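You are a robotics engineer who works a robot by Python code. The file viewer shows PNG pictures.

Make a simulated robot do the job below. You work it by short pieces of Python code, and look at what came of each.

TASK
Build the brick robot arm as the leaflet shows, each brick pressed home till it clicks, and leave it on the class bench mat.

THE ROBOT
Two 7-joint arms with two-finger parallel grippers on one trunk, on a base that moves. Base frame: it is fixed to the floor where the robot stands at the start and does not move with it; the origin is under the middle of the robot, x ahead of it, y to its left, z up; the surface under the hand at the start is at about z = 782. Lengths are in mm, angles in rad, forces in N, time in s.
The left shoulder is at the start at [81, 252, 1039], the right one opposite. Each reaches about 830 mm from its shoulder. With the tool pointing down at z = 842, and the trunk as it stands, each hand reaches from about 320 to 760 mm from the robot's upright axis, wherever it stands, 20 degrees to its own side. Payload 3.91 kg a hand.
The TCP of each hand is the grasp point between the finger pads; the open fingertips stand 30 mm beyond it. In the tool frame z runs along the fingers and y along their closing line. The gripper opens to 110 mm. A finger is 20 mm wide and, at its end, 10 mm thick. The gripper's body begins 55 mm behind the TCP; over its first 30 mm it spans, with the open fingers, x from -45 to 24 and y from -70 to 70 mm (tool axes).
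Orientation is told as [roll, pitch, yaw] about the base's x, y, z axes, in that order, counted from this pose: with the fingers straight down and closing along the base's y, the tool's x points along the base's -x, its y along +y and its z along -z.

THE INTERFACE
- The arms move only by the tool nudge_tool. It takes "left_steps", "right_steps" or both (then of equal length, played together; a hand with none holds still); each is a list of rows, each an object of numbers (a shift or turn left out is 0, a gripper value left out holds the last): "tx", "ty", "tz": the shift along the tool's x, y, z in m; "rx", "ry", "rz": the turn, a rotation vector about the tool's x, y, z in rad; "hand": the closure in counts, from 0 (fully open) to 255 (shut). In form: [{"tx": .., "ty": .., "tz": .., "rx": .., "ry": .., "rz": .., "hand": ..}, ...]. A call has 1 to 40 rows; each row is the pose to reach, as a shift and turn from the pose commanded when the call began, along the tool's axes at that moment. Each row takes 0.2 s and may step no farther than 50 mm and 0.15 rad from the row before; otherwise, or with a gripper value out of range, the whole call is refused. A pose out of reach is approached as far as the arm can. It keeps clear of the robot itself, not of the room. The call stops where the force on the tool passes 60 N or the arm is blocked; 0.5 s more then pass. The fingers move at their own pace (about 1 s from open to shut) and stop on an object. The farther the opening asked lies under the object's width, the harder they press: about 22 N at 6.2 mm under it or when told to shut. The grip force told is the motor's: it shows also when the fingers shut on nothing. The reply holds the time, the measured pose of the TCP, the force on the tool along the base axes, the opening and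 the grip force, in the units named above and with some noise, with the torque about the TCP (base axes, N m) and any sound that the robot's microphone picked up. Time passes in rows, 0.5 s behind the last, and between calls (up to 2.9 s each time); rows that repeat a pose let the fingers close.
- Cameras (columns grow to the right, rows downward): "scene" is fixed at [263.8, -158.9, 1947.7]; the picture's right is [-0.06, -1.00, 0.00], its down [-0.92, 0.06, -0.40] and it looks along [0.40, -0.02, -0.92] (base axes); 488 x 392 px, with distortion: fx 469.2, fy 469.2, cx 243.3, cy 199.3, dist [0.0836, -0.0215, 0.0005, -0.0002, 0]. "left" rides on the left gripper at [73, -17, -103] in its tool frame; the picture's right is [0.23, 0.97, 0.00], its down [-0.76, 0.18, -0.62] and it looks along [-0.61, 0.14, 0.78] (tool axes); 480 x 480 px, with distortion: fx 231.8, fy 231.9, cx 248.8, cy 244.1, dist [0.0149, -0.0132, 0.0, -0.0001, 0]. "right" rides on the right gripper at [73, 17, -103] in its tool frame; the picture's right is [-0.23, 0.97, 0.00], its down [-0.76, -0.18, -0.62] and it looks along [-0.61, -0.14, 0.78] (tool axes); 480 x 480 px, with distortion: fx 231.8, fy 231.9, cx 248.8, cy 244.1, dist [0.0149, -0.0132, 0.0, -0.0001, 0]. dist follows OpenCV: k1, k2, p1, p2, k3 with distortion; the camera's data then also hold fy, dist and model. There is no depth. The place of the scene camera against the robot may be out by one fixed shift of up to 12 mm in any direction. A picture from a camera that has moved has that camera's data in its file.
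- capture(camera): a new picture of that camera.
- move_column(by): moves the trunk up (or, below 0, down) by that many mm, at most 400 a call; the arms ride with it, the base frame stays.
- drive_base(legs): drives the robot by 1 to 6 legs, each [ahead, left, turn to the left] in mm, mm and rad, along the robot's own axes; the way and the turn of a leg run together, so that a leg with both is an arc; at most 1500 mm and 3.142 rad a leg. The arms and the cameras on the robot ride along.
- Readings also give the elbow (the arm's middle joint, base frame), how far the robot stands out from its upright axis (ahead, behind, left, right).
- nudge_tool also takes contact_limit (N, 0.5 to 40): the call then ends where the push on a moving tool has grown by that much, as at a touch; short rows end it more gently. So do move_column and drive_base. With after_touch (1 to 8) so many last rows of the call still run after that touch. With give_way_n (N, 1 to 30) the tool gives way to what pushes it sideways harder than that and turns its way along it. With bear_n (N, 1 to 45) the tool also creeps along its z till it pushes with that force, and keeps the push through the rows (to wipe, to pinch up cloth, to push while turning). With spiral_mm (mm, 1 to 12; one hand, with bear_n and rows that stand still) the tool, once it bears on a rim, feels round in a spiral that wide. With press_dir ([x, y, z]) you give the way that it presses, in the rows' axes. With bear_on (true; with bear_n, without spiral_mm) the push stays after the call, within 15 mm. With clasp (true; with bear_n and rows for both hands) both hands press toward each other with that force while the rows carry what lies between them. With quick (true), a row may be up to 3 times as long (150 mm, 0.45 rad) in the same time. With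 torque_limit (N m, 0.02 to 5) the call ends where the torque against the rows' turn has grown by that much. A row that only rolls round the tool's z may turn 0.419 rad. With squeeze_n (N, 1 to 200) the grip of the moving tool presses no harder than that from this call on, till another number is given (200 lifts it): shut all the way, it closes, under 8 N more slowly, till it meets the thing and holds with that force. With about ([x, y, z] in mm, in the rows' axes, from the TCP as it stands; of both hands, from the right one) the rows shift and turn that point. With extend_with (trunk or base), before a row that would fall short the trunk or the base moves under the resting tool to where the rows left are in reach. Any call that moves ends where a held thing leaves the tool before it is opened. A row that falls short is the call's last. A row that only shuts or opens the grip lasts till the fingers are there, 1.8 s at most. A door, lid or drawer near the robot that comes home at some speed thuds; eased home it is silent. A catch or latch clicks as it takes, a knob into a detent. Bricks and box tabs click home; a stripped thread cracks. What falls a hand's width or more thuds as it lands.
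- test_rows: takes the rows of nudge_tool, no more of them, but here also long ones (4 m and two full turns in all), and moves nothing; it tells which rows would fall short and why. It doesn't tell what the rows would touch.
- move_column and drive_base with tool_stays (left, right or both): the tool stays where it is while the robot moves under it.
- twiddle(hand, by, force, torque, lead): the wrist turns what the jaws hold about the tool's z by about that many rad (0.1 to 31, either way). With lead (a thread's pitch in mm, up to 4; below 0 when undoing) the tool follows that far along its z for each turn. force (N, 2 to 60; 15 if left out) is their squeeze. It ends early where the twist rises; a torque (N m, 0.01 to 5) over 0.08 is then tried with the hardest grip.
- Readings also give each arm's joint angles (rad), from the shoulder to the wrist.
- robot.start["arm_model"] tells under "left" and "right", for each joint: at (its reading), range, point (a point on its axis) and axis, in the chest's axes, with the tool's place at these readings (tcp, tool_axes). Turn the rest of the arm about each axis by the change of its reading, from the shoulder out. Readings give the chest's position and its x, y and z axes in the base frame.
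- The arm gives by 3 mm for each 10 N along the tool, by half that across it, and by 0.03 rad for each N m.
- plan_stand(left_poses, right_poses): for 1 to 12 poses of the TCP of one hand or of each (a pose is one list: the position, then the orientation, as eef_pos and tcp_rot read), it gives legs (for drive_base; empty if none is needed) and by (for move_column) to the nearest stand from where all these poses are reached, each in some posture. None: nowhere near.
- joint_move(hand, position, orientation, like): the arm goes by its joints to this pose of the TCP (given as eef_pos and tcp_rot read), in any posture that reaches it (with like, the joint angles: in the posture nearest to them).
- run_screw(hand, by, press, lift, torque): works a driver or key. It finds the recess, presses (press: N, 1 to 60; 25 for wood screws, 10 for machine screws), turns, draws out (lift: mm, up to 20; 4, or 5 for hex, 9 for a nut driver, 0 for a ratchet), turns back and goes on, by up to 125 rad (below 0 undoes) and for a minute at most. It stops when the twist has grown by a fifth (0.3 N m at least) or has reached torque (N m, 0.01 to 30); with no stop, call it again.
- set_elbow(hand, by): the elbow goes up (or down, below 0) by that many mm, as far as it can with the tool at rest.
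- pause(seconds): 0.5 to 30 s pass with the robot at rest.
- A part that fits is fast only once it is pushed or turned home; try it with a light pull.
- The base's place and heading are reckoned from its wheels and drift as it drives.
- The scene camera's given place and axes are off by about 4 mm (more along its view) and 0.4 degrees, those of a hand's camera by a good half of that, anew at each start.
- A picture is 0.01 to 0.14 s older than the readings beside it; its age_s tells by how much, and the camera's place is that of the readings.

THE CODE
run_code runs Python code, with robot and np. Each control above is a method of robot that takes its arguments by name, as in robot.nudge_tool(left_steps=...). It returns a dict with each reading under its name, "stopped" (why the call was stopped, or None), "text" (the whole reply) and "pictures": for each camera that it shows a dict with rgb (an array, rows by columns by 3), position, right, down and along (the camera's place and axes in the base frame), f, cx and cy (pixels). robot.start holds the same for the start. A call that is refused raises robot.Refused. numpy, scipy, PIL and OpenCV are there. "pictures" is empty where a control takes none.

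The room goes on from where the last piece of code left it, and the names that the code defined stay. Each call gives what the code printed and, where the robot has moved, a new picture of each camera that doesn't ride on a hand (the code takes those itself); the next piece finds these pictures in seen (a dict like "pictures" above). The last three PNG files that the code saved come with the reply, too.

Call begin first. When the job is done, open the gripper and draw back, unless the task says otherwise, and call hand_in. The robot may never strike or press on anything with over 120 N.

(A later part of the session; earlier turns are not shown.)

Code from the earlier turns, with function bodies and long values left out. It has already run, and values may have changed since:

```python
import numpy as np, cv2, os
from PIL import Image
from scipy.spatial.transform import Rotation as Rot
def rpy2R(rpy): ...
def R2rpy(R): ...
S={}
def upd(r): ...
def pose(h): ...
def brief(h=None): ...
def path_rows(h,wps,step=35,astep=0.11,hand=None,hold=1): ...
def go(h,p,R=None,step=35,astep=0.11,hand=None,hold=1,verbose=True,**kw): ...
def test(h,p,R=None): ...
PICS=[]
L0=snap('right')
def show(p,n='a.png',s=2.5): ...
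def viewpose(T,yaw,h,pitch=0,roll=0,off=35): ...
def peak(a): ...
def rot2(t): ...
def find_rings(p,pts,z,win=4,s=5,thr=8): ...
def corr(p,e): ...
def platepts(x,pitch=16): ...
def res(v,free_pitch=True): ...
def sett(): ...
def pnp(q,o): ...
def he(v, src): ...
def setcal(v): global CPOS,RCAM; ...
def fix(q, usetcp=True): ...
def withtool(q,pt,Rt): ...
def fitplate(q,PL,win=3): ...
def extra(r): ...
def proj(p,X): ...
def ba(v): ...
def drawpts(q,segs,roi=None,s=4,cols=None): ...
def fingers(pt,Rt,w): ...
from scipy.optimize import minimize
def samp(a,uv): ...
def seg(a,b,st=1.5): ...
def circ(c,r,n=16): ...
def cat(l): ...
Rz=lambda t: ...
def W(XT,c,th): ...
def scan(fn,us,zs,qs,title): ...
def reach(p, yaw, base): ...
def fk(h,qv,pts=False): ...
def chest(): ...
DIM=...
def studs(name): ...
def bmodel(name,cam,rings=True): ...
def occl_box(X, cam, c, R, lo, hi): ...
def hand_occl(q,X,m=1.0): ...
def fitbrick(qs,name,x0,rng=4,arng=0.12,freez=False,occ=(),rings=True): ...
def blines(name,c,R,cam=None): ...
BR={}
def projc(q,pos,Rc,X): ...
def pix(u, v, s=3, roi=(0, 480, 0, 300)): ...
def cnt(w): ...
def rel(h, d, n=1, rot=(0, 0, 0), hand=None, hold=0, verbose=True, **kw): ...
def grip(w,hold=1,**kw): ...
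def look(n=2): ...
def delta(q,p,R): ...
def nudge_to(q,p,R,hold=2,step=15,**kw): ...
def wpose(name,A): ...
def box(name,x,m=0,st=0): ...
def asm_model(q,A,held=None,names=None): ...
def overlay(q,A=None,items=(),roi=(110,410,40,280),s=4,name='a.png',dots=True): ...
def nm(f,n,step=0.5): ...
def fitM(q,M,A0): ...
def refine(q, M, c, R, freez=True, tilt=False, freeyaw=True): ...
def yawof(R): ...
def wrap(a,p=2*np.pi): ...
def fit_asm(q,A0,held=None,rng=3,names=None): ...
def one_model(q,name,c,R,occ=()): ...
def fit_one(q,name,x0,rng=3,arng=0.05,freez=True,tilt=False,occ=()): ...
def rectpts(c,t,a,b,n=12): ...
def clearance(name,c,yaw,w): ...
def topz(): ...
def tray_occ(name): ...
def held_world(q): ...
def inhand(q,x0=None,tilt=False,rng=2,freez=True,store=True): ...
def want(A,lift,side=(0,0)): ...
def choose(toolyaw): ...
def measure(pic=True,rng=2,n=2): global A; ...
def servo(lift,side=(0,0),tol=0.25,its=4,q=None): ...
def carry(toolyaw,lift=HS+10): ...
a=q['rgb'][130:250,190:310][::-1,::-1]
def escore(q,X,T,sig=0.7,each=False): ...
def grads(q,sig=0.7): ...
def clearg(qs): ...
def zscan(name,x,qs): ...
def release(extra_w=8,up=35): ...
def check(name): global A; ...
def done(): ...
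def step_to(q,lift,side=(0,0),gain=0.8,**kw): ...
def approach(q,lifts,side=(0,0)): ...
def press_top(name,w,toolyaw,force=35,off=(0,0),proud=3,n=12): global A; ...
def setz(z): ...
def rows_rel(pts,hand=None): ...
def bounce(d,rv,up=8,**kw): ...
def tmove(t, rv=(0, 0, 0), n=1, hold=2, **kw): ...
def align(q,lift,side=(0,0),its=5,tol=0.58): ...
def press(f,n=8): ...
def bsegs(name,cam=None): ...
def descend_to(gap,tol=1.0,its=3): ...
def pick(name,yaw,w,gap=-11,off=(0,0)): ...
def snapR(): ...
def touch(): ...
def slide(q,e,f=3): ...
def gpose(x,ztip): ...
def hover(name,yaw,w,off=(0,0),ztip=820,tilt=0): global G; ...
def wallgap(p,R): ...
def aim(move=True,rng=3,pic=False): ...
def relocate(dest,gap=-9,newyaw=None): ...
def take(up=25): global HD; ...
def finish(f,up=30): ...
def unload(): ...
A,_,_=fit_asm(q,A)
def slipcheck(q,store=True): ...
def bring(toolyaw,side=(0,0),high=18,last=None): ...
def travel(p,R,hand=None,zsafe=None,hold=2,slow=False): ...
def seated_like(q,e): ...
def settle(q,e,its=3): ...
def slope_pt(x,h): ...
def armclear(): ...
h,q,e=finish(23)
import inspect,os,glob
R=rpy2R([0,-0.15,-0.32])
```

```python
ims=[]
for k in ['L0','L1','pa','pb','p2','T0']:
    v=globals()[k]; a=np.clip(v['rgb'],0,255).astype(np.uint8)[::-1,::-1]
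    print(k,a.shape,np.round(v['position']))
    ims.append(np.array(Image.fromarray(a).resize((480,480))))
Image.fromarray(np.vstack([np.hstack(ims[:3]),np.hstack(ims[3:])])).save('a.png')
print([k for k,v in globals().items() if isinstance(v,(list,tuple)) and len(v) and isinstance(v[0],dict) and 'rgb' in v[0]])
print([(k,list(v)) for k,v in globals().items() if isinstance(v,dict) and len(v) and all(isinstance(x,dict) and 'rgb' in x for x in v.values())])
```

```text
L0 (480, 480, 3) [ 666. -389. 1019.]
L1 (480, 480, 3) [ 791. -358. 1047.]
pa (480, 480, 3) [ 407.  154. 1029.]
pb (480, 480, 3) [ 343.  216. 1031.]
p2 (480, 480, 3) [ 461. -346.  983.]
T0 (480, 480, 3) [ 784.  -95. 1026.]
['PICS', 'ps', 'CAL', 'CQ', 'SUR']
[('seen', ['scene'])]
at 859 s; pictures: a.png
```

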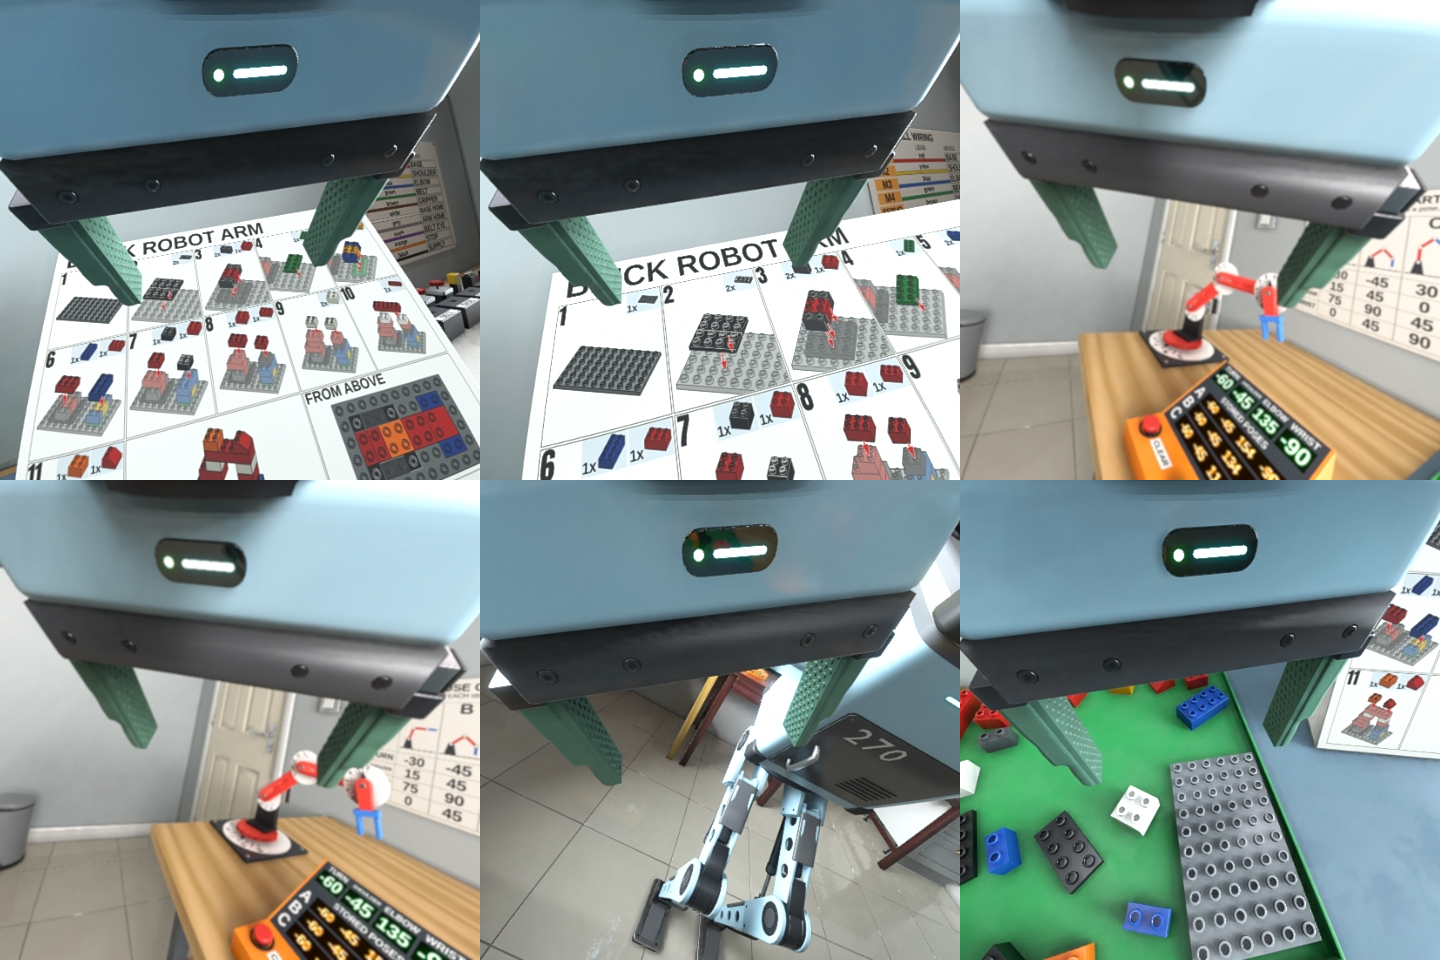

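```python
for nm in ['PICS','ps']:
    print(nm,len(globals()[nm]))
cands=[(i,v) for i,v in enumerate(PICS) if v['position'][1]<-330 and v['position'][0]>600]
print([(i,np.round(v['position']).tolist()) for i,v in cands][:40])
a=np.clip(L0['rgb'],0,255).astype(np.uint8)[::-1,::-1]
Image.fromarray(a[350:480,290:480]).resize((1140,780),Image.BICUBIC).save('a.png')
```

```text
PICS 55
ps 6
[(6, [666.0, -389.0, 1019.0]), (7, [791.0, -358.0, 1047.0]), (8, [807.0, -387.0, 1054.0]), (9, [807.0, -387.0, 1054.0]), (10, [807.0, -387.0, 1054.0]), (11, [749.0, -540.0, 1056.0]), (12, [749.0, -540.0, 1056.0]), (13, [749.0, -540.0, 1056.0]), (14, [718.0, -529.0, 980.0]), (15, [718.0, -529.0, 980.0]), (16, [718.0, -529.0, 980.0]), (17, [758.0, -414.0, 981.0]), (18, [758.0, -414.0, 981.0]), (19, [758.0, -414.0, 981.0]), (26, [717.0, -375.0, 901.0]), (27, [717.0, -375.0, 901.0]), (28, [717.0, -375.0, 901.0]), (29, [669.0, -514.0, 898.0]), (30, [669.0, -514.0, 898.0]), (31, [669.0, -514.0, 898.0])]
at 859 s; pictures: a.png
```

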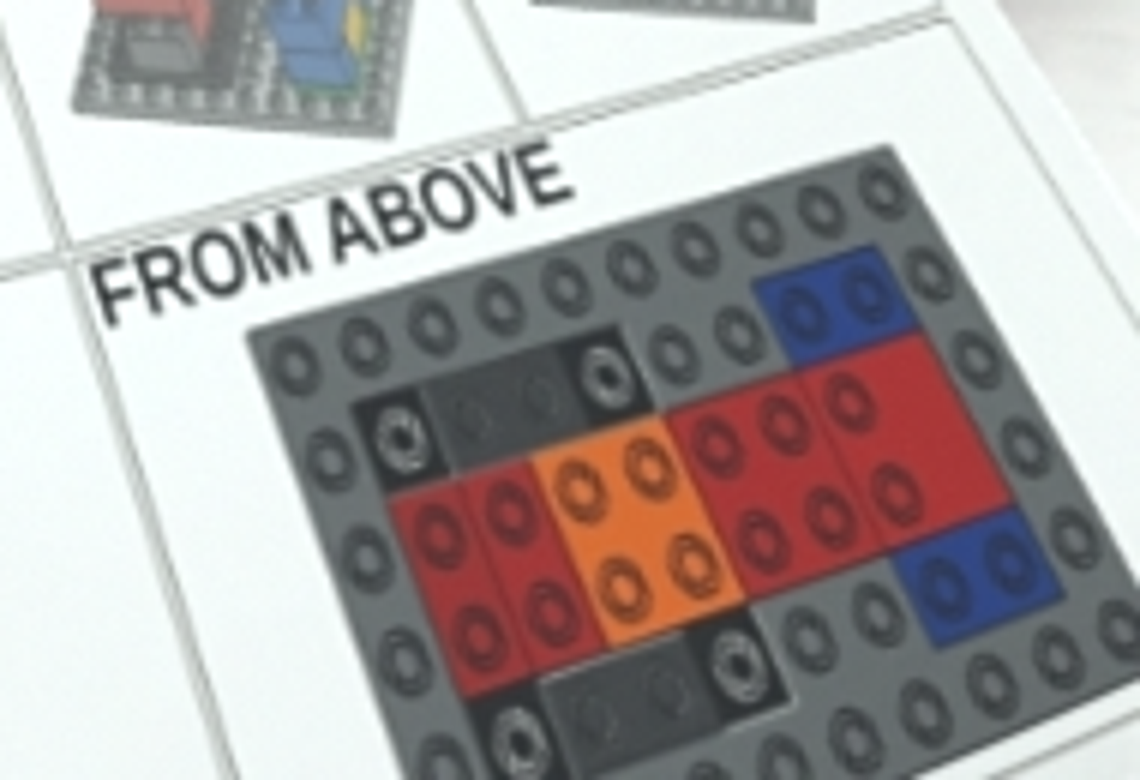

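```python
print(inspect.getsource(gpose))
q=hover('slope',-1.185,44,off=(3,0),ztip=845)
armclear()
aim(pic=True);
```

```text
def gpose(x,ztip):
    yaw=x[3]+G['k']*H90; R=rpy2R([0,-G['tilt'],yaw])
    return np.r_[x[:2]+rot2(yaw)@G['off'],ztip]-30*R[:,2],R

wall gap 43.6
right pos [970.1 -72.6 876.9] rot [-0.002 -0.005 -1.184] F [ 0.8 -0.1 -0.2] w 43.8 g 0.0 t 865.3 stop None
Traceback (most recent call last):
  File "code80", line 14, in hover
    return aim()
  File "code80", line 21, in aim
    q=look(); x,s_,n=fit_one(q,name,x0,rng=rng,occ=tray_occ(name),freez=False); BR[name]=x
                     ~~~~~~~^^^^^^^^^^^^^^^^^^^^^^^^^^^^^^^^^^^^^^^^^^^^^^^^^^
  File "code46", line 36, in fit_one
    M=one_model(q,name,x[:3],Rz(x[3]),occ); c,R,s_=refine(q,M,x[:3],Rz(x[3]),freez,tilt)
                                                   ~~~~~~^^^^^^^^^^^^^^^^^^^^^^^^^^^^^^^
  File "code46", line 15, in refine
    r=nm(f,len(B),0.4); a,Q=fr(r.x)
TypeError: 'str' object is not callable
at 865 s; pictures: scene
```

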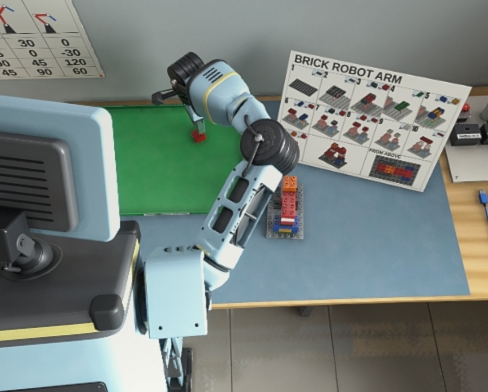

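```python
def nm(f,n,step=0.5):
    r=minimize(lambda v:-f(v),np.zeros(n),method='Nelder-Mead',options=dict(initial_simplex=np.vstack([np.zeros(n),step*np.eye(n)]),xatol=0.01,fatol=0.02))
    return minimize(lambda v:-f(v),r.x,method='Nelder-Mead',options=dict(initial_simplex=r.x+np.vstack([np.zeros(n),-0.4*step*np.eye(n)]),xatol=0.01,fatol=0.02))
src_=inspect.getsource(bsegs).replace('-15.8','-14.8'); exec(src_)
armclear()
q=aim(pic=True)
```

```text
elbow [717.3, -240.2, 1135.2] arm axis to model 191
slope [967.22 -70.22 803.2    1.98] 7.0 212 delta [-1.6 -0.5] [0.006 0.001 0.021] gap 43.7 [(63.0, 'wall')]
at 865 s; pictures: b.png
```

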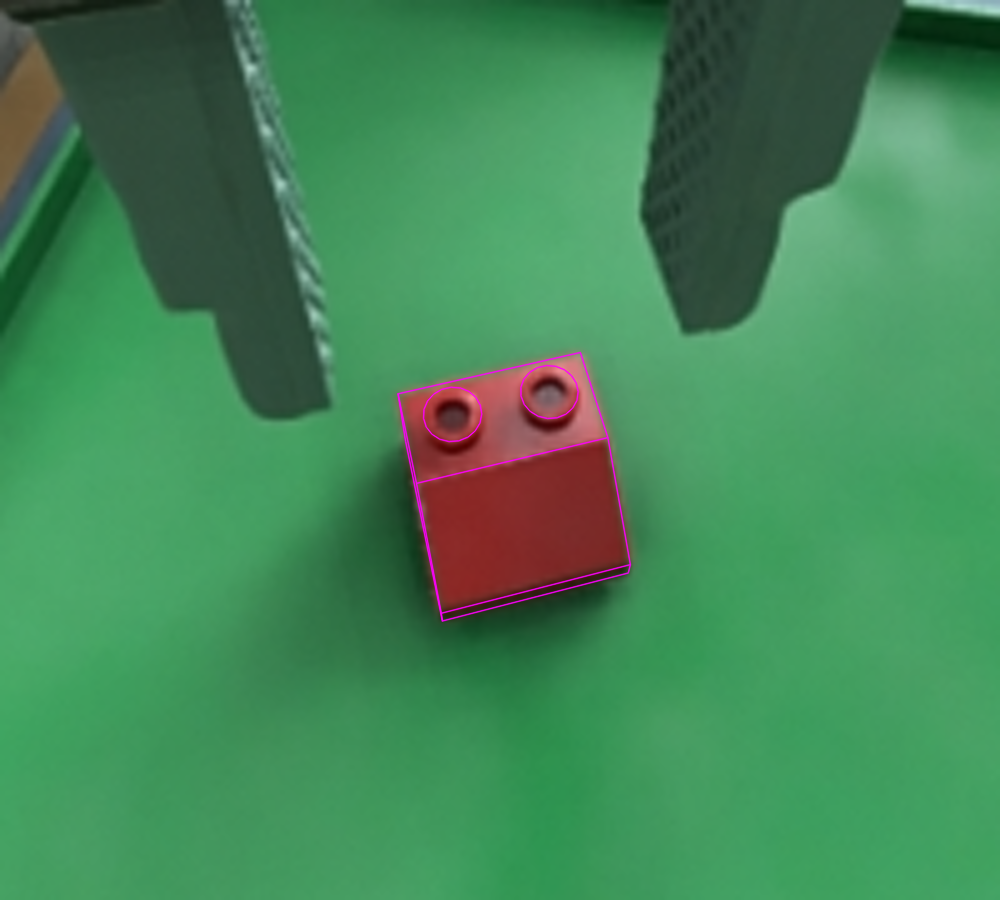

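```python
descend_to(8,tol=2); armclear()
descend_to(-12.5); armclear()
q=take()
```

```text
slope [966.83 -69.7  803.2    1.98] 6.4 212 delta [0.7 0.4] [0.006 0.    0.015] gap 6.4 [(65.7, 'wall')]
elbow [724.4, -237.7, 1121.2] arm axis to model 180
slope [967.34 -70.04 803.2    1.97] 6.2 212 delta [-1.2 -0.3] [ 0.006  0.    -0.011] gap -13.1 [(63.4, 'wall')]
elbow [730.7, -235.9, 1114.2] arm axis to model 174
right pos [970.4 -72.8 820.1] rot [-0.002 -0.005 -1.151] F [-0.5  0.9  0. ] w 30.7 g 22.5 t 871.7 stop None
in hand [ 4.01  0.06 16.16] yaw 3.1351 score 5.41 148 
in hand [ 3.39 -0.06 17.18] yaw 3.1345 score 5.43 148 
right pos [969.  -72.8 846. ] rot [-0.002 -0.005 -1.151] F [-0.9 -0.5 -0.7] w 30.7 g 22.0 t 873.0 stop None
in hand [ 5.23  0.21 14.84] yaw -3.1304 score 6.24 155 ('tilt', array([ 0.011, -0.006, -1.   ]))
in hand [ 4.98  0.18 15.17] yaw -3.1339 score 6.23 155 
in hand [ 4.38  0.07 16.17] yaw -3.1359 score 6.19 155
at 873 s; pictures: scene, a.png
```

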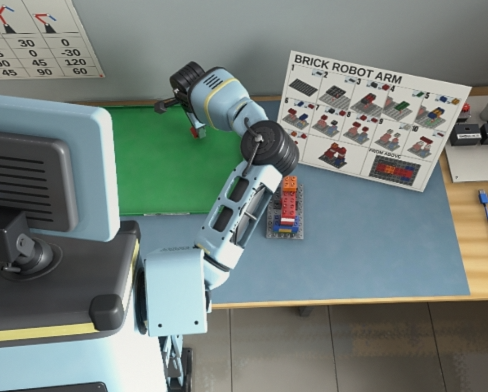

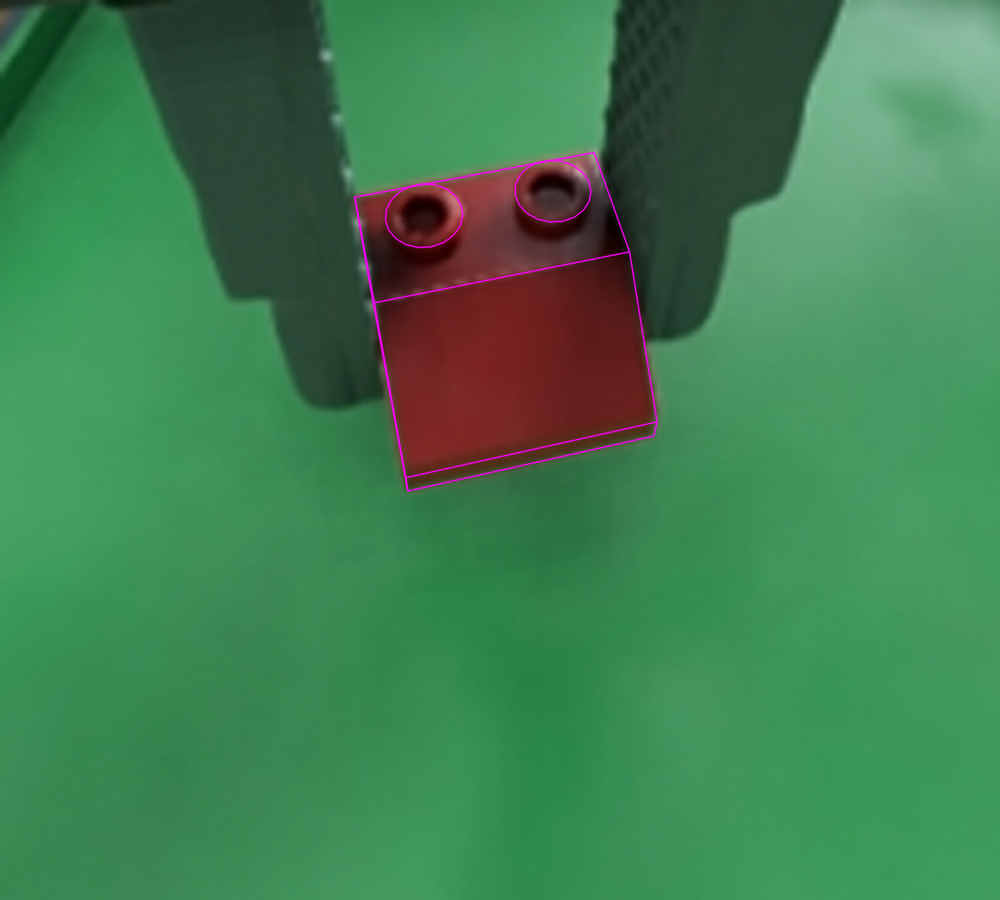

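```python
print('heading error',choose(-0.125))
assert choose(-0.125)<0.1
bring(-0.125)
q,e,ey=touch()
print(seated_like(q,e))
```

```text
heading error 0.0007029581022770515
Traceback (most recent call last):
  File "code127", line 3, in <module>
    bring(-0.125)
    ~~~~~^^^^^^^^
  File "code91", line 5, in bring
    p,R=want(A,high,side); travel(p,R,hold=3,slow=True)
                           ~~~~~~^^^^^^^^^^^^^^^^^^^^^^
  File "code91", line 33, in travel
    assert 'every row' in t,t
           ^^^^^^^^^^^^^^^^
AssertionError: right hand would fall short: row 29 (row 29: joint 6 at its end (1 is at the shoulder); short by 15.0 mm and 0.035 rad; another posture of the arm reaches the last pose; with extend_with the robot looks for a place from which the rows are in reach)
at 873 s; pictures: scene
```

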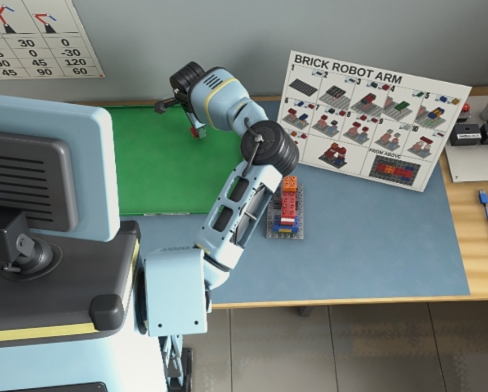

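```python
p,R=want(A,18); print(p,topz())
rows=path_rows('right',[(np.r_[pose('right')[0][:2],930],pose('right')[1]),(np.array([700,-170,975.]),rpy2R([0,0,-0.3])),(np.r_[p[:2],975],R),(p,R)],step=17,astep=0.07,hold=3)
print(len(rows),robot.test_rows(right_steps=rows[:40])['text'])
```

```text
[ 681.961 -289.638  961.961] 931.9932462031688
35 every row is in reach
at 873 s; pictures: scene
```

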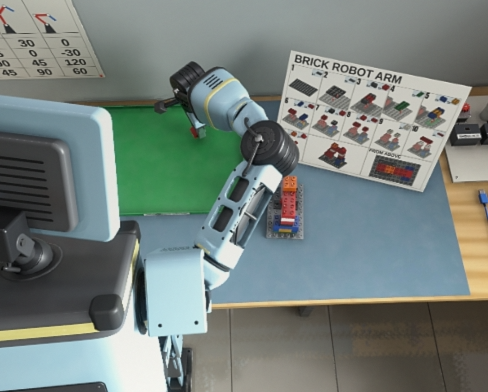

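```python
snapR(); choose(-0.125)
p,R=want(A,18)
rows=path_rows('right',[(np.r_[pose('right')[0][:2],930],pose('right')[1]),(np.array([700,-170,975.]),rpy2R([0,0,-0.3])),(np.r_[p[:2],975],R),(p,R)],step=17,astep=0.07,hold=3)
t_=robot.test_rows(right_steps=rows)['text']; assert 'every row' in t_,t_
r=upd(robot.nudge_tool(right_steps=rows)); extra(r); brief('right'); print(S['right_joint angles'])
slipcheck(look(3)); q,e,ey=measure(rng=4,pic=True)
inhand(q,store=False,rng=1)
```

```text
right pos [ 681.2 -290.   960.5] rot [ 0.004  0.002 -0.127] F [0.3 0.1 0.4] w 30.7 g 22.0 t 880.2 stop None
[-0.583, 1.335, 1.625, 2.203, -1.368, 1.979, -2.571]
slip along the fingers -0.2 score 6.72
A [ 726.3   -294.448  786.566   -0.119] 7.9 1416 | off u,v [-1.52 -0.71] above seat 16.07 yaw -0.0084 tilt [ 0.001 -0.005]
in hand [ 3.88  0.11 16.85] yaw -3.1381 score 6.72 148
at 880 s; pictures: scene, a.png
```

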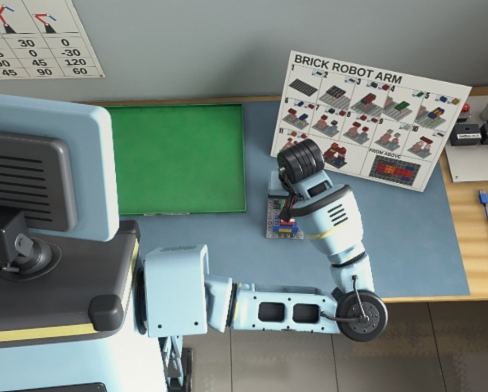

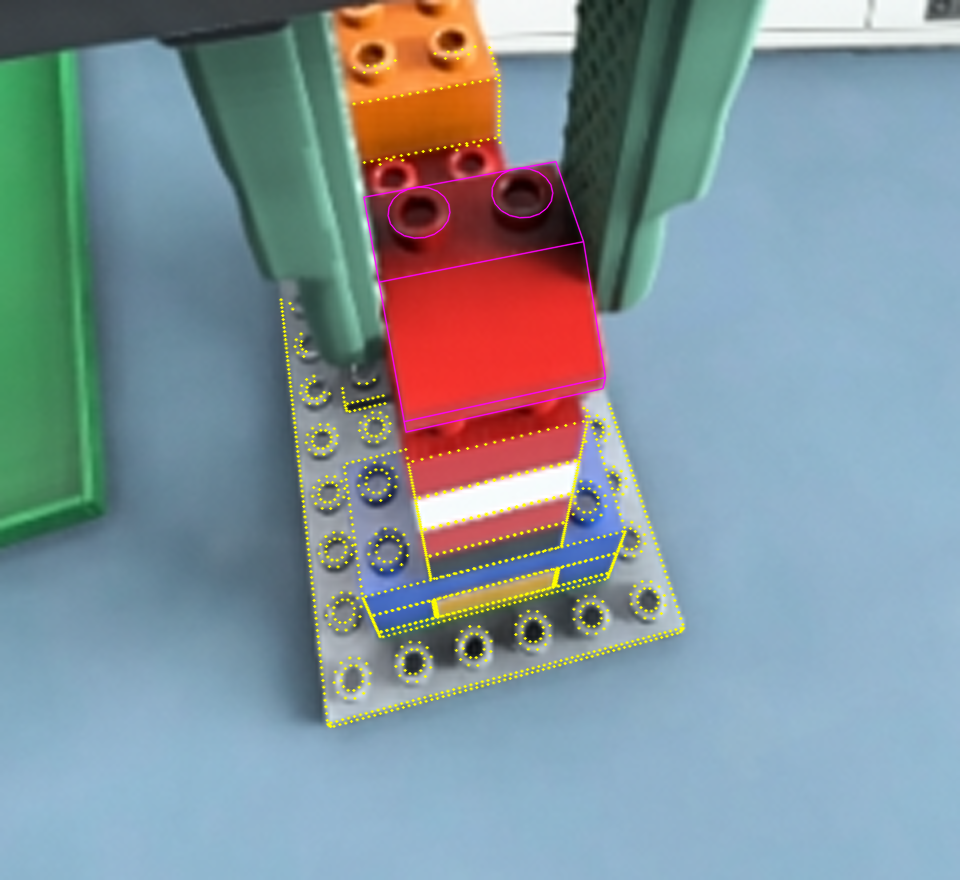

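```python
inhand(q,freez=False,rng=1)
setz(16.7); inhand(q,freez=False,rng=0)
q,e,ey=measure(pic=False)
q=align(q,11,(0,0),tol=0.9,its=1)
q=align(q,7,(0,0))
slipcheck(q)
q,e,ey=touch()
print(seated_like(q,e))
```

```text
in hand [ 4.22  0.2  16.17] yaw 3.1404 score 6.72 148 
in hand [ 3.97  0.13 16.7 ] yaw -3.1383 score 6.72 148 
A [ 726.295 -294.429  786.602   -0.119] 7.8 1424 | off u,v [-1.11 -0.71] above seat 15.5 yaw -0.0052 tilt [-0. -0.]
   move [-1.  0.  5.] [0. 0. 0.]
A [ 725.854 -295.2    785.563   -0.119] 7.8 1416 | off u,v [-0.52 -0.18] above seat 11.23 yaw -0.0049 tilt [ 0. -0.]
   move [0. 0. 4.] [0. 0. 0.]
A [ 726.051 -295.379  786.882   -0.12 ] 7.9 1431 | off u,v [ 0.04 -0.21] above seat 7.48 yaw -0.0031 tilt [0.001 0.   ]
slip along the fingers -0.1 score 6.47
   >> stopped in row 6 (right hand): the force on the tool changed by as much as was asked; the commanded pose now lies on the row's line, as far along as the tool got
right pos [ 683.4 -289.5  948.8] rot [ 0.001  0.002 -0.122] F [0.2 1.4 3.2] w 30.7 g 21.9 t 884.5 stop None
A [ 726.396 -295.628  786.14    -0.12 ] 8.1 1451 | off u,v [0.67 0.89] above seat 5.03 yaw 0.0017 tilt [0.    0.004]
   toward camera -1.79 across 0.64 lift 5.03
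False
at 884 s; pictures: scene, a.png
```

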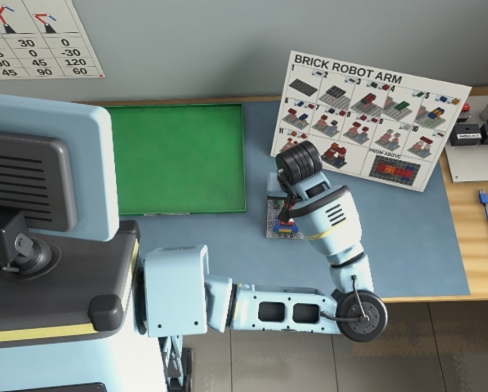

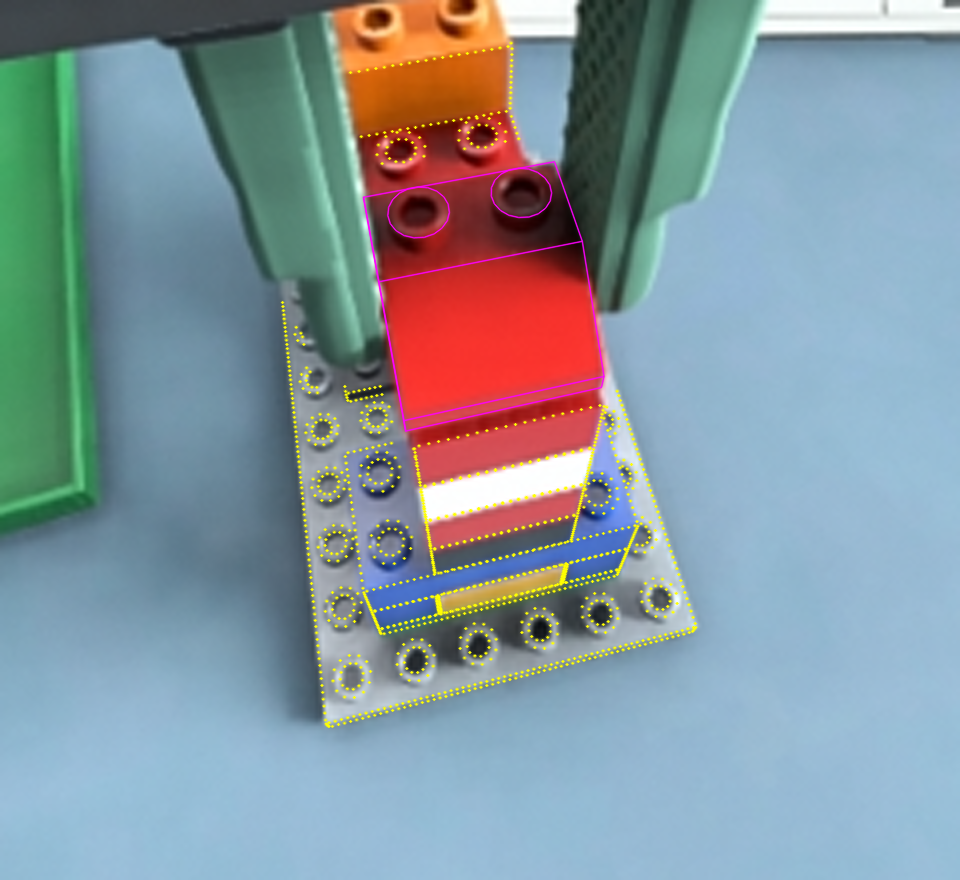

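```python
ok,q,e=settle(q,e)
print(ok,e)
```

```text
toward camera -1.79 across 0.64 lift 5.03
   slide [ 0.7  -0.89  0.  ]
right pos [ 681.1 -290.2  947.6] rot [ 0.001  0.002 -0.122] F [-0.4  0.5  2.5] w 30.7 g 22.1 t 885.6 stop None
A [ 725.781 -295.773  785.433   -0.122] 7.9 1400 | off u,v [-0.42  0.4 ] above seat 4.52 yaw 0.0032 tilt [-0.001  0.004]
   toward camera -0.4 across 0.21 lift 4.52
   slide [-0.7 -0.7  0. ]
right pos [ 681.1 -290.5  947.6] rot [ 0.006  0.002 -0.121] F [0.2 1.4 3.3] w 30.7 g 21.9 t 886.9 stop None
A [ 725.694 -294.971  786.086   -0.121] 7.6 1399 | off u,v [-0.23  0.06] above seat 4.28 yaw 0.0024 tilt [ 0.001 -0.001]
   toward camera -0.45 across -0.09 lift 4.28
   slide [0. 0. 0.]
right pos [ 681.1 -290.5  947.6] rot [ 0.006  0.002 -0.121] F [0.2 2.1 1.5] w 30.7 g 21.9 t 888.0 stop None
A [ 725.718 -295.043  786.002   -0.121] 7.7 1381 | off u,v [-0.26  0.08] above seat 4.37 yaw 0.0027 tilt [ 0.001 -0.001]
   toward camera -0.47 across -0.09 lift 4.37
False [-0.26   0.079  4.366]
at 888 s; pictures: scene, a.png
```

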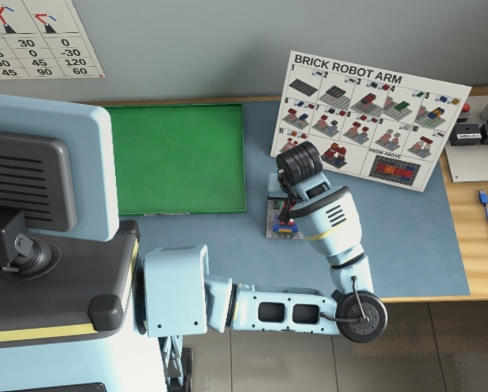

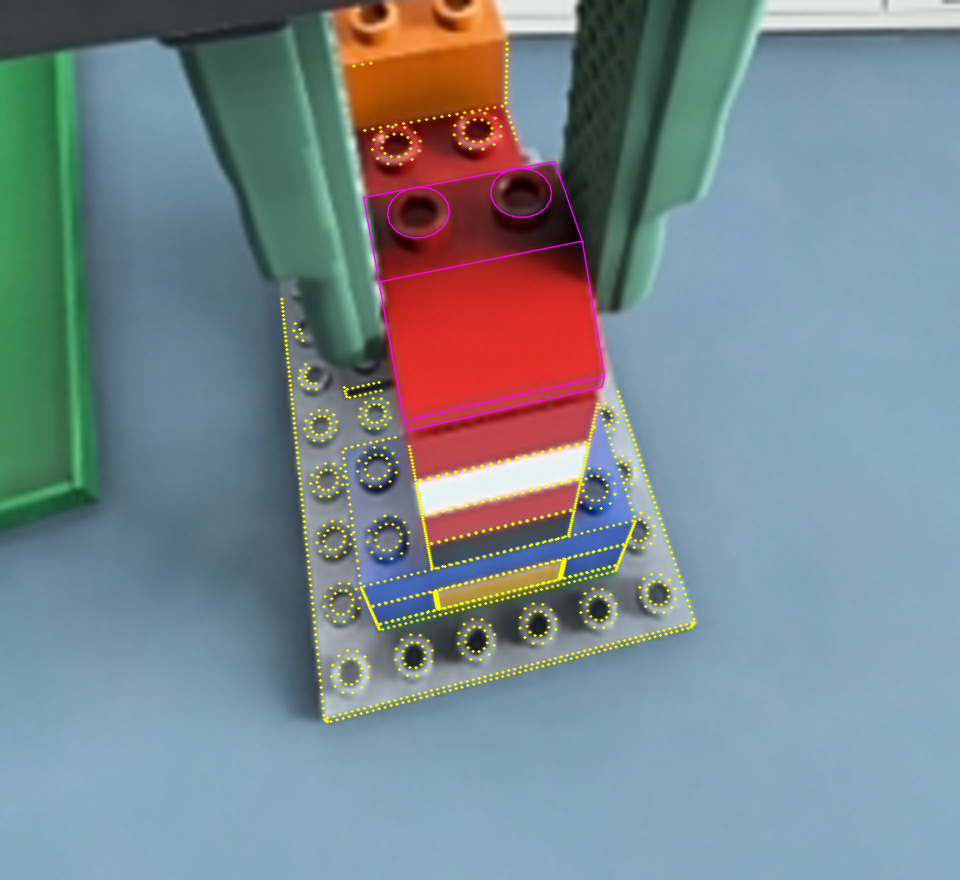

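```python
h,q,e=finish(23)
print(h,e)
```

```text
   >> heard: click
right pos [ 682.5 -289.5  944.1] rot [ 0.    -0.004 -0.12 ] F [-0.6  0.5 23.1] w 30.7 g 22.4 t 889.9 stop None
A [ 726.776 -294.829  786.251   -0.12 ] 7.9 1396 | off u,v [-0.41  0.37] above seat 0.8 yaw 0.0018 tilt [-0.005  0.005]
right pos [ 682.9 -289.7  944.2] rot [ 0.002  0.    -0.12 ] F [-2.1  0.4  3.6] w 30.7 g 22.3 t 891.9 stop None
right pos [ 684.1 -290.8  973.6] rot [ 0.002  0.    -0.12 ] F [ 0.2  0.  -0.3] w 36.7 g 0.1 t 894.4 stop None
A [ 726.292 -294.92   785.799   -0.12 ] | slope off [ 0.22 -0.01  0.25] yaw 0.0162 tilt [-0.099  0.033] 6.8 180
click [-0.411  0.366  0.799]
at 894 s; pictures: scene, a.png
```

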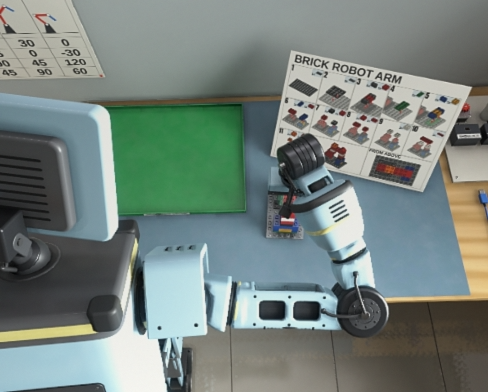

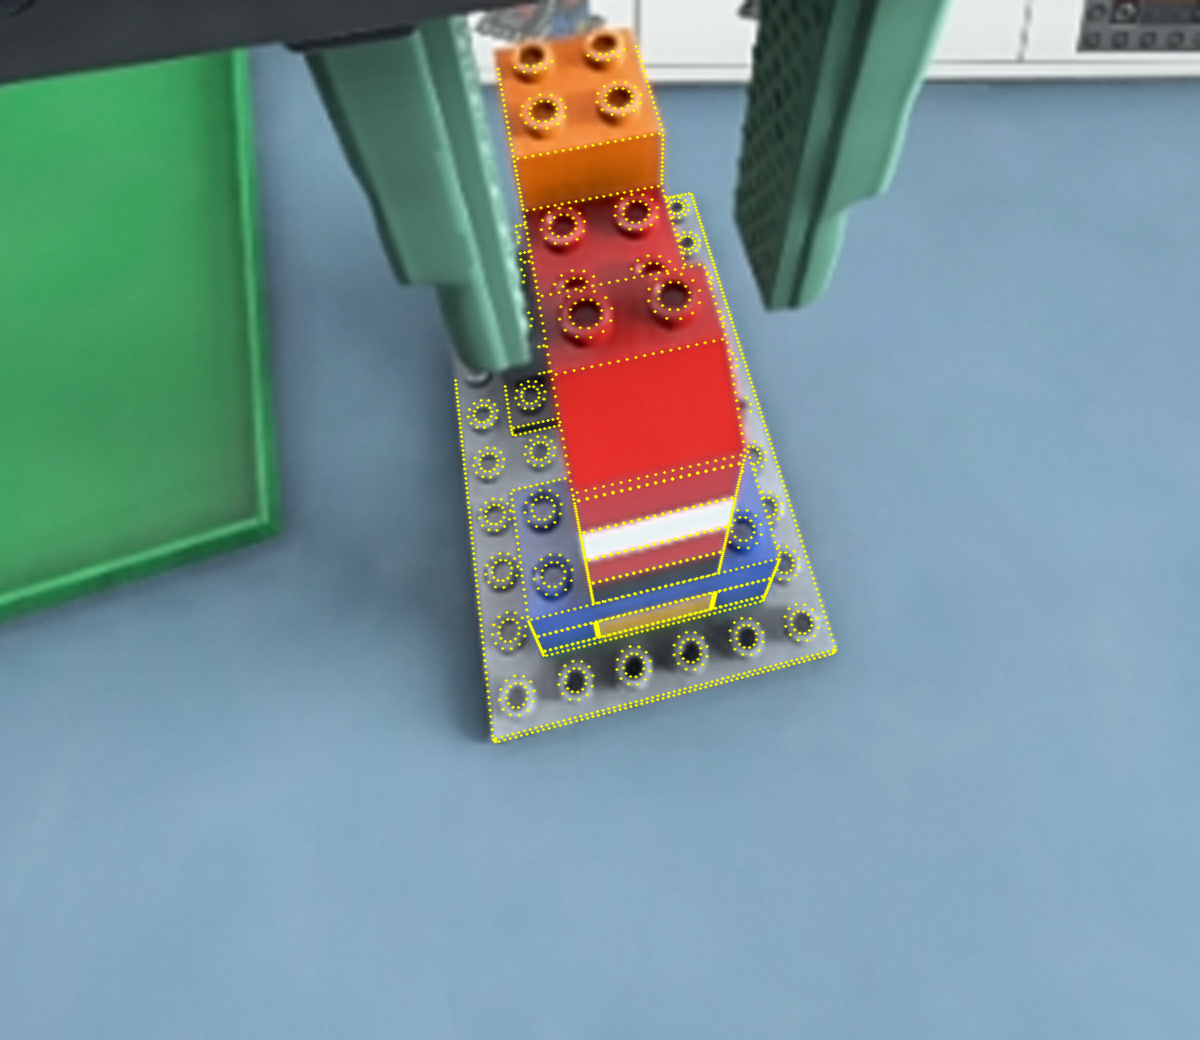

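```python
rel('right',[-20,60,20],n=4,hold=1,hand=0) if 'hand' in inspect.signature(rel).parameters else rel('right',[-20,60,20],n=4,hold=1)
T=np.array([A[0],A[1],858.])
for yw,pt in [(-1.69,-0.9),(-1.69,-0.7),(-1.69,-0.5),(-1.3,-0.9),(-1.3,-0.7),(-0.9,-0.7)]:
    p,R=viewpose(T,yw,130,pt)
    print(yw,pt,p.round(),test('right',p,R)[:170])
```

```text
right pos [ 663.6 -232.2  995. ] rot [ 0.     0.001 -0.121] F [ 0.7 -0.5 -0.6] w 109.4 g 0.1 t 895.8 stop None
-1.69 -0.9 [ 736. -215.  966.] right hand would fall short: row 7, 8, 9, 10, 11, 12, 13, 14, 15, 16, 17 (row 7: joint 1, 4, 6 at its end (1 is at the shoulder); short by 4.0 mm and 0.105 rad; another p
-1.69 -0.7 [ 733. -238.  980.] right hand would fall short: row 7, 8, 9, 10, 11, 12, 13, 14, 15, 16 (row 7: joint 1, 6 at its end (1 is at the shoulder); short by 2.0 mm and 0.052 rad; another posture 
-1.69 -0.5 [ 730. -264.  989.] right hand would fall short: row 8, 9, 10, 11, 12, 13, 14, 15 (row 8: joint 1, 6 at its end (1 is at the shoulder); short by 3.0 mm and 0.052 rad; another posture of the 
-1.3 -0.9 [ 705. -218.  966.] right hand would fall short: row 5, 6, 7, 8, 9, 10, 11, 12, 13, 14 (row 5: joint 4, 6 at its end (1 is at the shoulder); short by 3.0 mm and 0.07 rad; the last pose is in
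-1.3 -0.7 [ 711. -240.  980.] right hand would fall short: row 8, 9, 10, 11, 12, 13 (row 8: joint 4, 6 at its end (1 is at the shoulder); short by 3.0 mm and 0.105 rad; the last pose is in reach with 
-0.9 -0.7 [ 691. -250.  980.] right hand would fall short: row 6, 7, 8, 9, 10 (row 6: joint 4 at its end (1 is at the shoulder); short by 4.0 mm and 0.14 rad; the last pose is in reach with the trunk
at 896 s; pictures: scene
```

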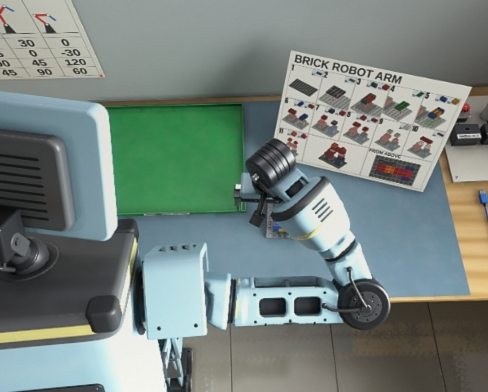

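```python
def vrows(p,R,via=None):
    p0,R0=pose('right'); y0=R2rpy(R0)[2]; y1=R2rpy(R)[2]
    y0-=2*np.pi*(y0>0.6); y1-=2*np.pi*(y1>0.6)
    wps=[]
    zs=max(p0[2],985)
    if abs(y1-y0)>2.5: wps.append((np.r_[(p0[:2]+p[:2])/2,zs],rpy2R([0,0,(y0+y1)/2])))
    wps+=[(np.r_[p[:2],max(zs,p[2])],rpy2R([0,0,y1])),(p,R)]
    return wps
for yw in [-0.12,-0.6,-1.0,-1.69,-2.2,-2.6,-4.2,-4.83]:
    for pt in [-0.7,-0.45,-0.25]:
        R=rpy2R([0,0,yw])@Rot.from_rotvec([0,pt,0]).as_matrix()
        p=T-R@np.array([-50,0,45.])
        rows=path_rows('right',vrows(p,R),step=45,astep=0.2,hold=0)
        tt=robot.test_rows(right_steps=rows[:40])['text']
        print(yw,pt,p.round(),len(rows),tt[:110])
```

```text
-0.12 -0.7 [ 660. -287.  860.] 6 right hand would fall short: row 5, 6 (row 5: joint 4 at its end (1 is at the shoulder); short by 16.0 mm and 
-0.12 -0.45 [ 662. -287.  877.] 5 every row is in reach
-0.12 -0.25 [ 667. -288.  889.] 5 every row is in reach
-0.6 -0.7 [ 671. -257.  860.] 7 right hand would fall short: row 5, 6, 7 (row 5: joint 4 at its end (1 is at the shoulder); short by 16.0 mm a
-0.6 -0.45 [ 673. -258.  877.] 6 right hand would fall short: row 5, 6 (row 5: joint 4 at its end (1 is at the shoulder); short by 10.0 mm and 
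-0.6 -0.25 [ 677. -261.  889.] 6 every row is in reach
-1.0 -0.7 [ 690. -238.  860.] 9 right hand would fall short: row 7, 8, 9 (row 7: joint 4 at its end (1 is at the shoulder); short by 11.0 mm a
-1.0 -0.45 [ 691. -241.  877.] 8 right hand would fall short: row 7, 8 (row 7: joint 4 at its end (1 is at the shoulder); short by 5.0 mm and 0
-1.0 -0.25 [ 694. -245.  889.] 8 every row is in reach
-1.69 -0.7 [ 734. -228.  860.] 12 every row is in reach
-1.69 -0.45 [ 734. -231.  877.] 11 every row is in reach
-1.69 -0.25 [ 733. -236.  889.] 11 every row is in reach
-2.2 -0.7 [ 766. -241.  860.] 15 every row is in reach
-2.2 -0.45 [ 764. -243.  877.] 14 every row is in reach
-2.2 -0.25 [ 761. -247.  889.] 14 every row is in reach
-2.6 -0.7 [ 784. -260.  860.] 17 every row is in reach
-2.6 -0.45 [ 782. -262.  877.] 16 every row is in reach
-2.6 -0.25 [ 777. -264.  889.] 16 every row is in reach
-4.2 -0.7 [ 759. -354.  860.] 26 right hand would fall short: row 17, 18, 19, 20, 21, 22, 23, 24, 25, 26 (row 17: joint 6, 7 at its end (1 is a
-4.2 -0.45 [ 758. -351.  877.] 25 right hand would fall short: row 17, 18, 19, 20, 21, 22, 23, 24, 25 (row 17: joint 6, 7 at its end (1 is at th
-4.2 -0.25 [ 756. -347.  889.] 25 right hand would fall short: row 17, 18, 19, 20, 21, 22, 23, 24, 25 (row 17: joint 6, 7 at its end (1 is at th
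-4.83 -0.7 [ 718. -362.  860.] 28 right hand would fall short: row 17, 18, 19, 20, 21, 22, 23, 24, 25, 26, 27, 28 (row 17: joint 6, 7 at its end
-4.83 -0.45 [ 719. -359.  877.] 27 right hand would fall short: row 17, 18, 19, 20, 21, 22, 23, 24, 25, 26, 27 (row 17: joint 6, 7 at its end (1 
-4.83 -0.25 [ 719. -354.  889.] 27 right hand would fall short: row 17, 18, 19, 20, 21, 22, 23, 24, 25, 26, 27 (row 17: joint 6, 7 at its end (1
at 896 s; pictures: scene
```

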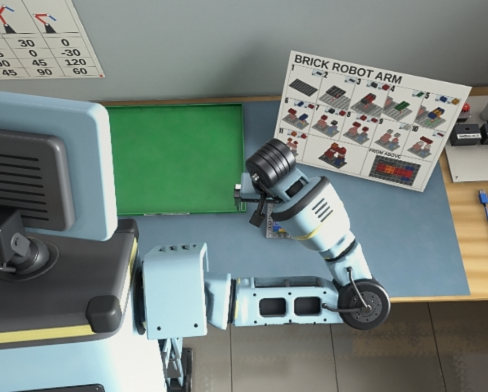

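```python
def goview(p,yw,pt,mid=None):
    R=rpy2R([0,0,yw])@Rot.from_rotvec([0,pt,0]).as_matrix(); p=np.array(p,float)
    wps=([(np.array(mid[0],float),rpy2R([0,0,mid[1]]))] if mid else [])+[(p,R)]
    rows=path_rows('right',wps,step=25,astep=0.1,hold=3)
    tt=robot.test_rows(right_steps=rows)['text']; print(len(rows),tt[:200])
    if 'every row' not in tt: return None
    r_=upd(robot.nudge_tool(right_steps=rows)); extra(r_); brief('right'); armclear()
    return look(4)
q=goview([738,-185,930],-1.69,-0.55,mid=([735,-175,960],-1.69))
if q is not None:
    show(q,'a.png',3); V1=q
```

```text
25 every row is in reach
right pos [ 737.7 -184.4  928.8] rot [-0.005 -0.548 -1.685] F [-0.5  0.1  0.1] w 109.4 g 0.1 t 900.8 stop None
elbow [594.7, -351.8, 1109.5] arm axis to model 172
at 901 s; pictures: scene, a.png
```

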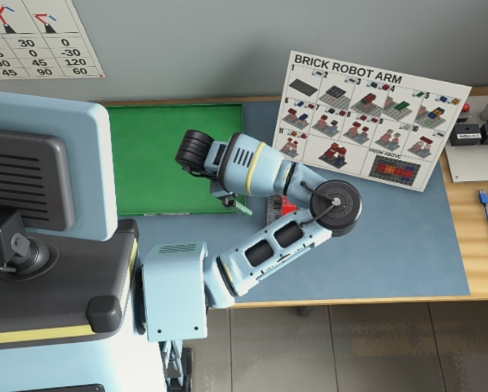

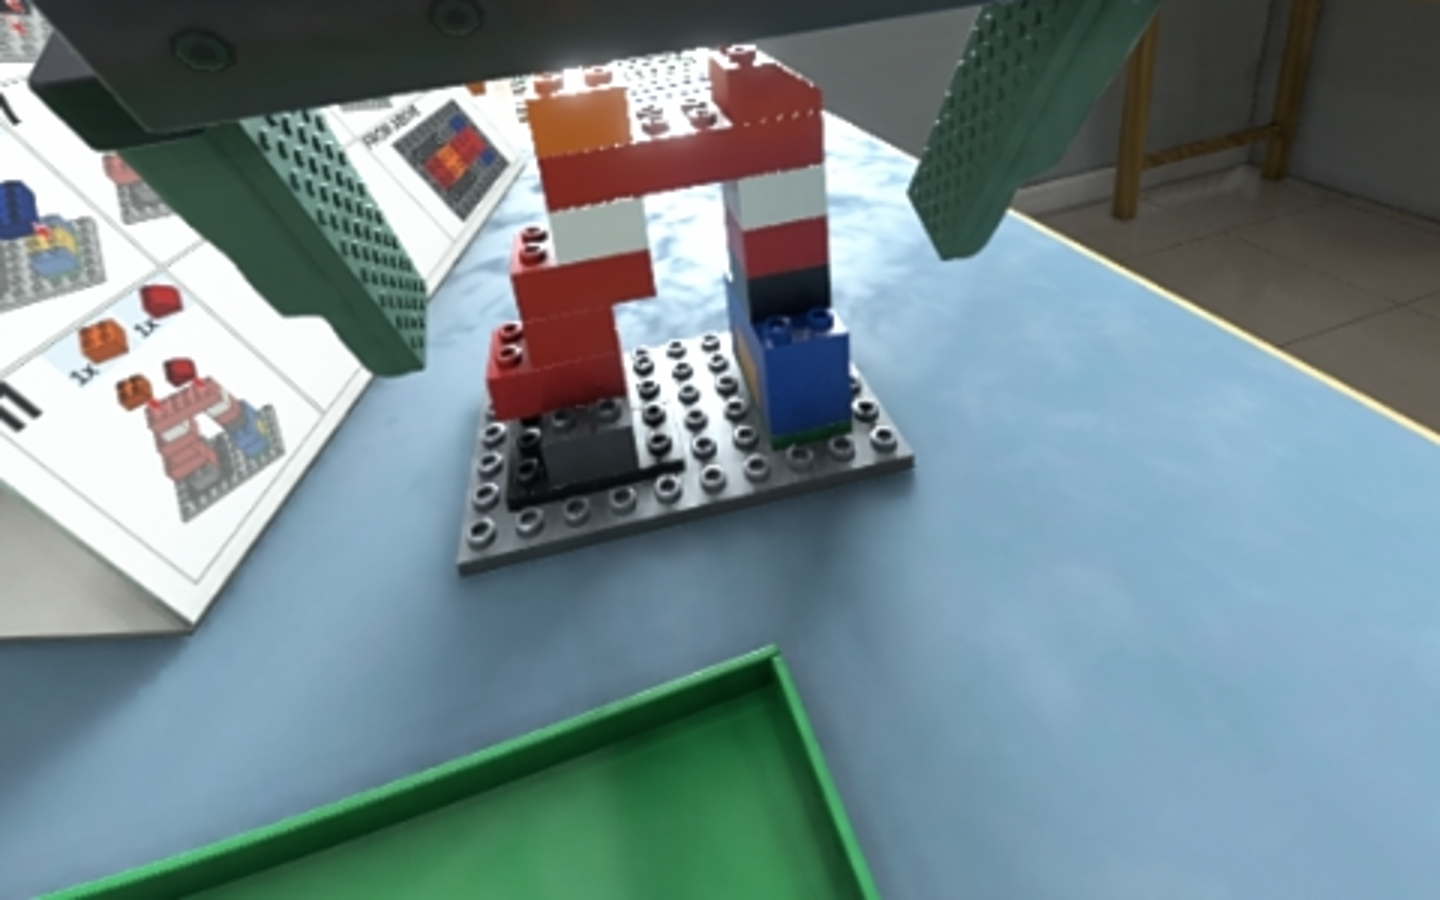

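```python
a_=np.clip(V1['rgb'][:300],0,255).astype(np.uint8)[::-1,::-1]
Image.fromarray(a_[5:200,140:320]).resize((1080,1170),Image.LANCZOS).save('a.png')
b_=np.mean([PICS[i]['rgb'].astype(float) for i in (26,27,28)],0).astype(np.uint8)[::-1,::-1]
Image.fromarray(b_[200:480,60:480]).resize((1470,980),Image.LANCZOS).save('b.png')
A1,s1,m1=fit_asm(V1,A); print(A1,s1,m1)
overlay(V1,A1,roi=(160,340,100,295),s=6,name='c.png')
```

```text
[ 725.222 -295.807  786.779   -0.121] 7.376910261402503 3296
at 901 s; pictures: a.png, b.png, c.png
```

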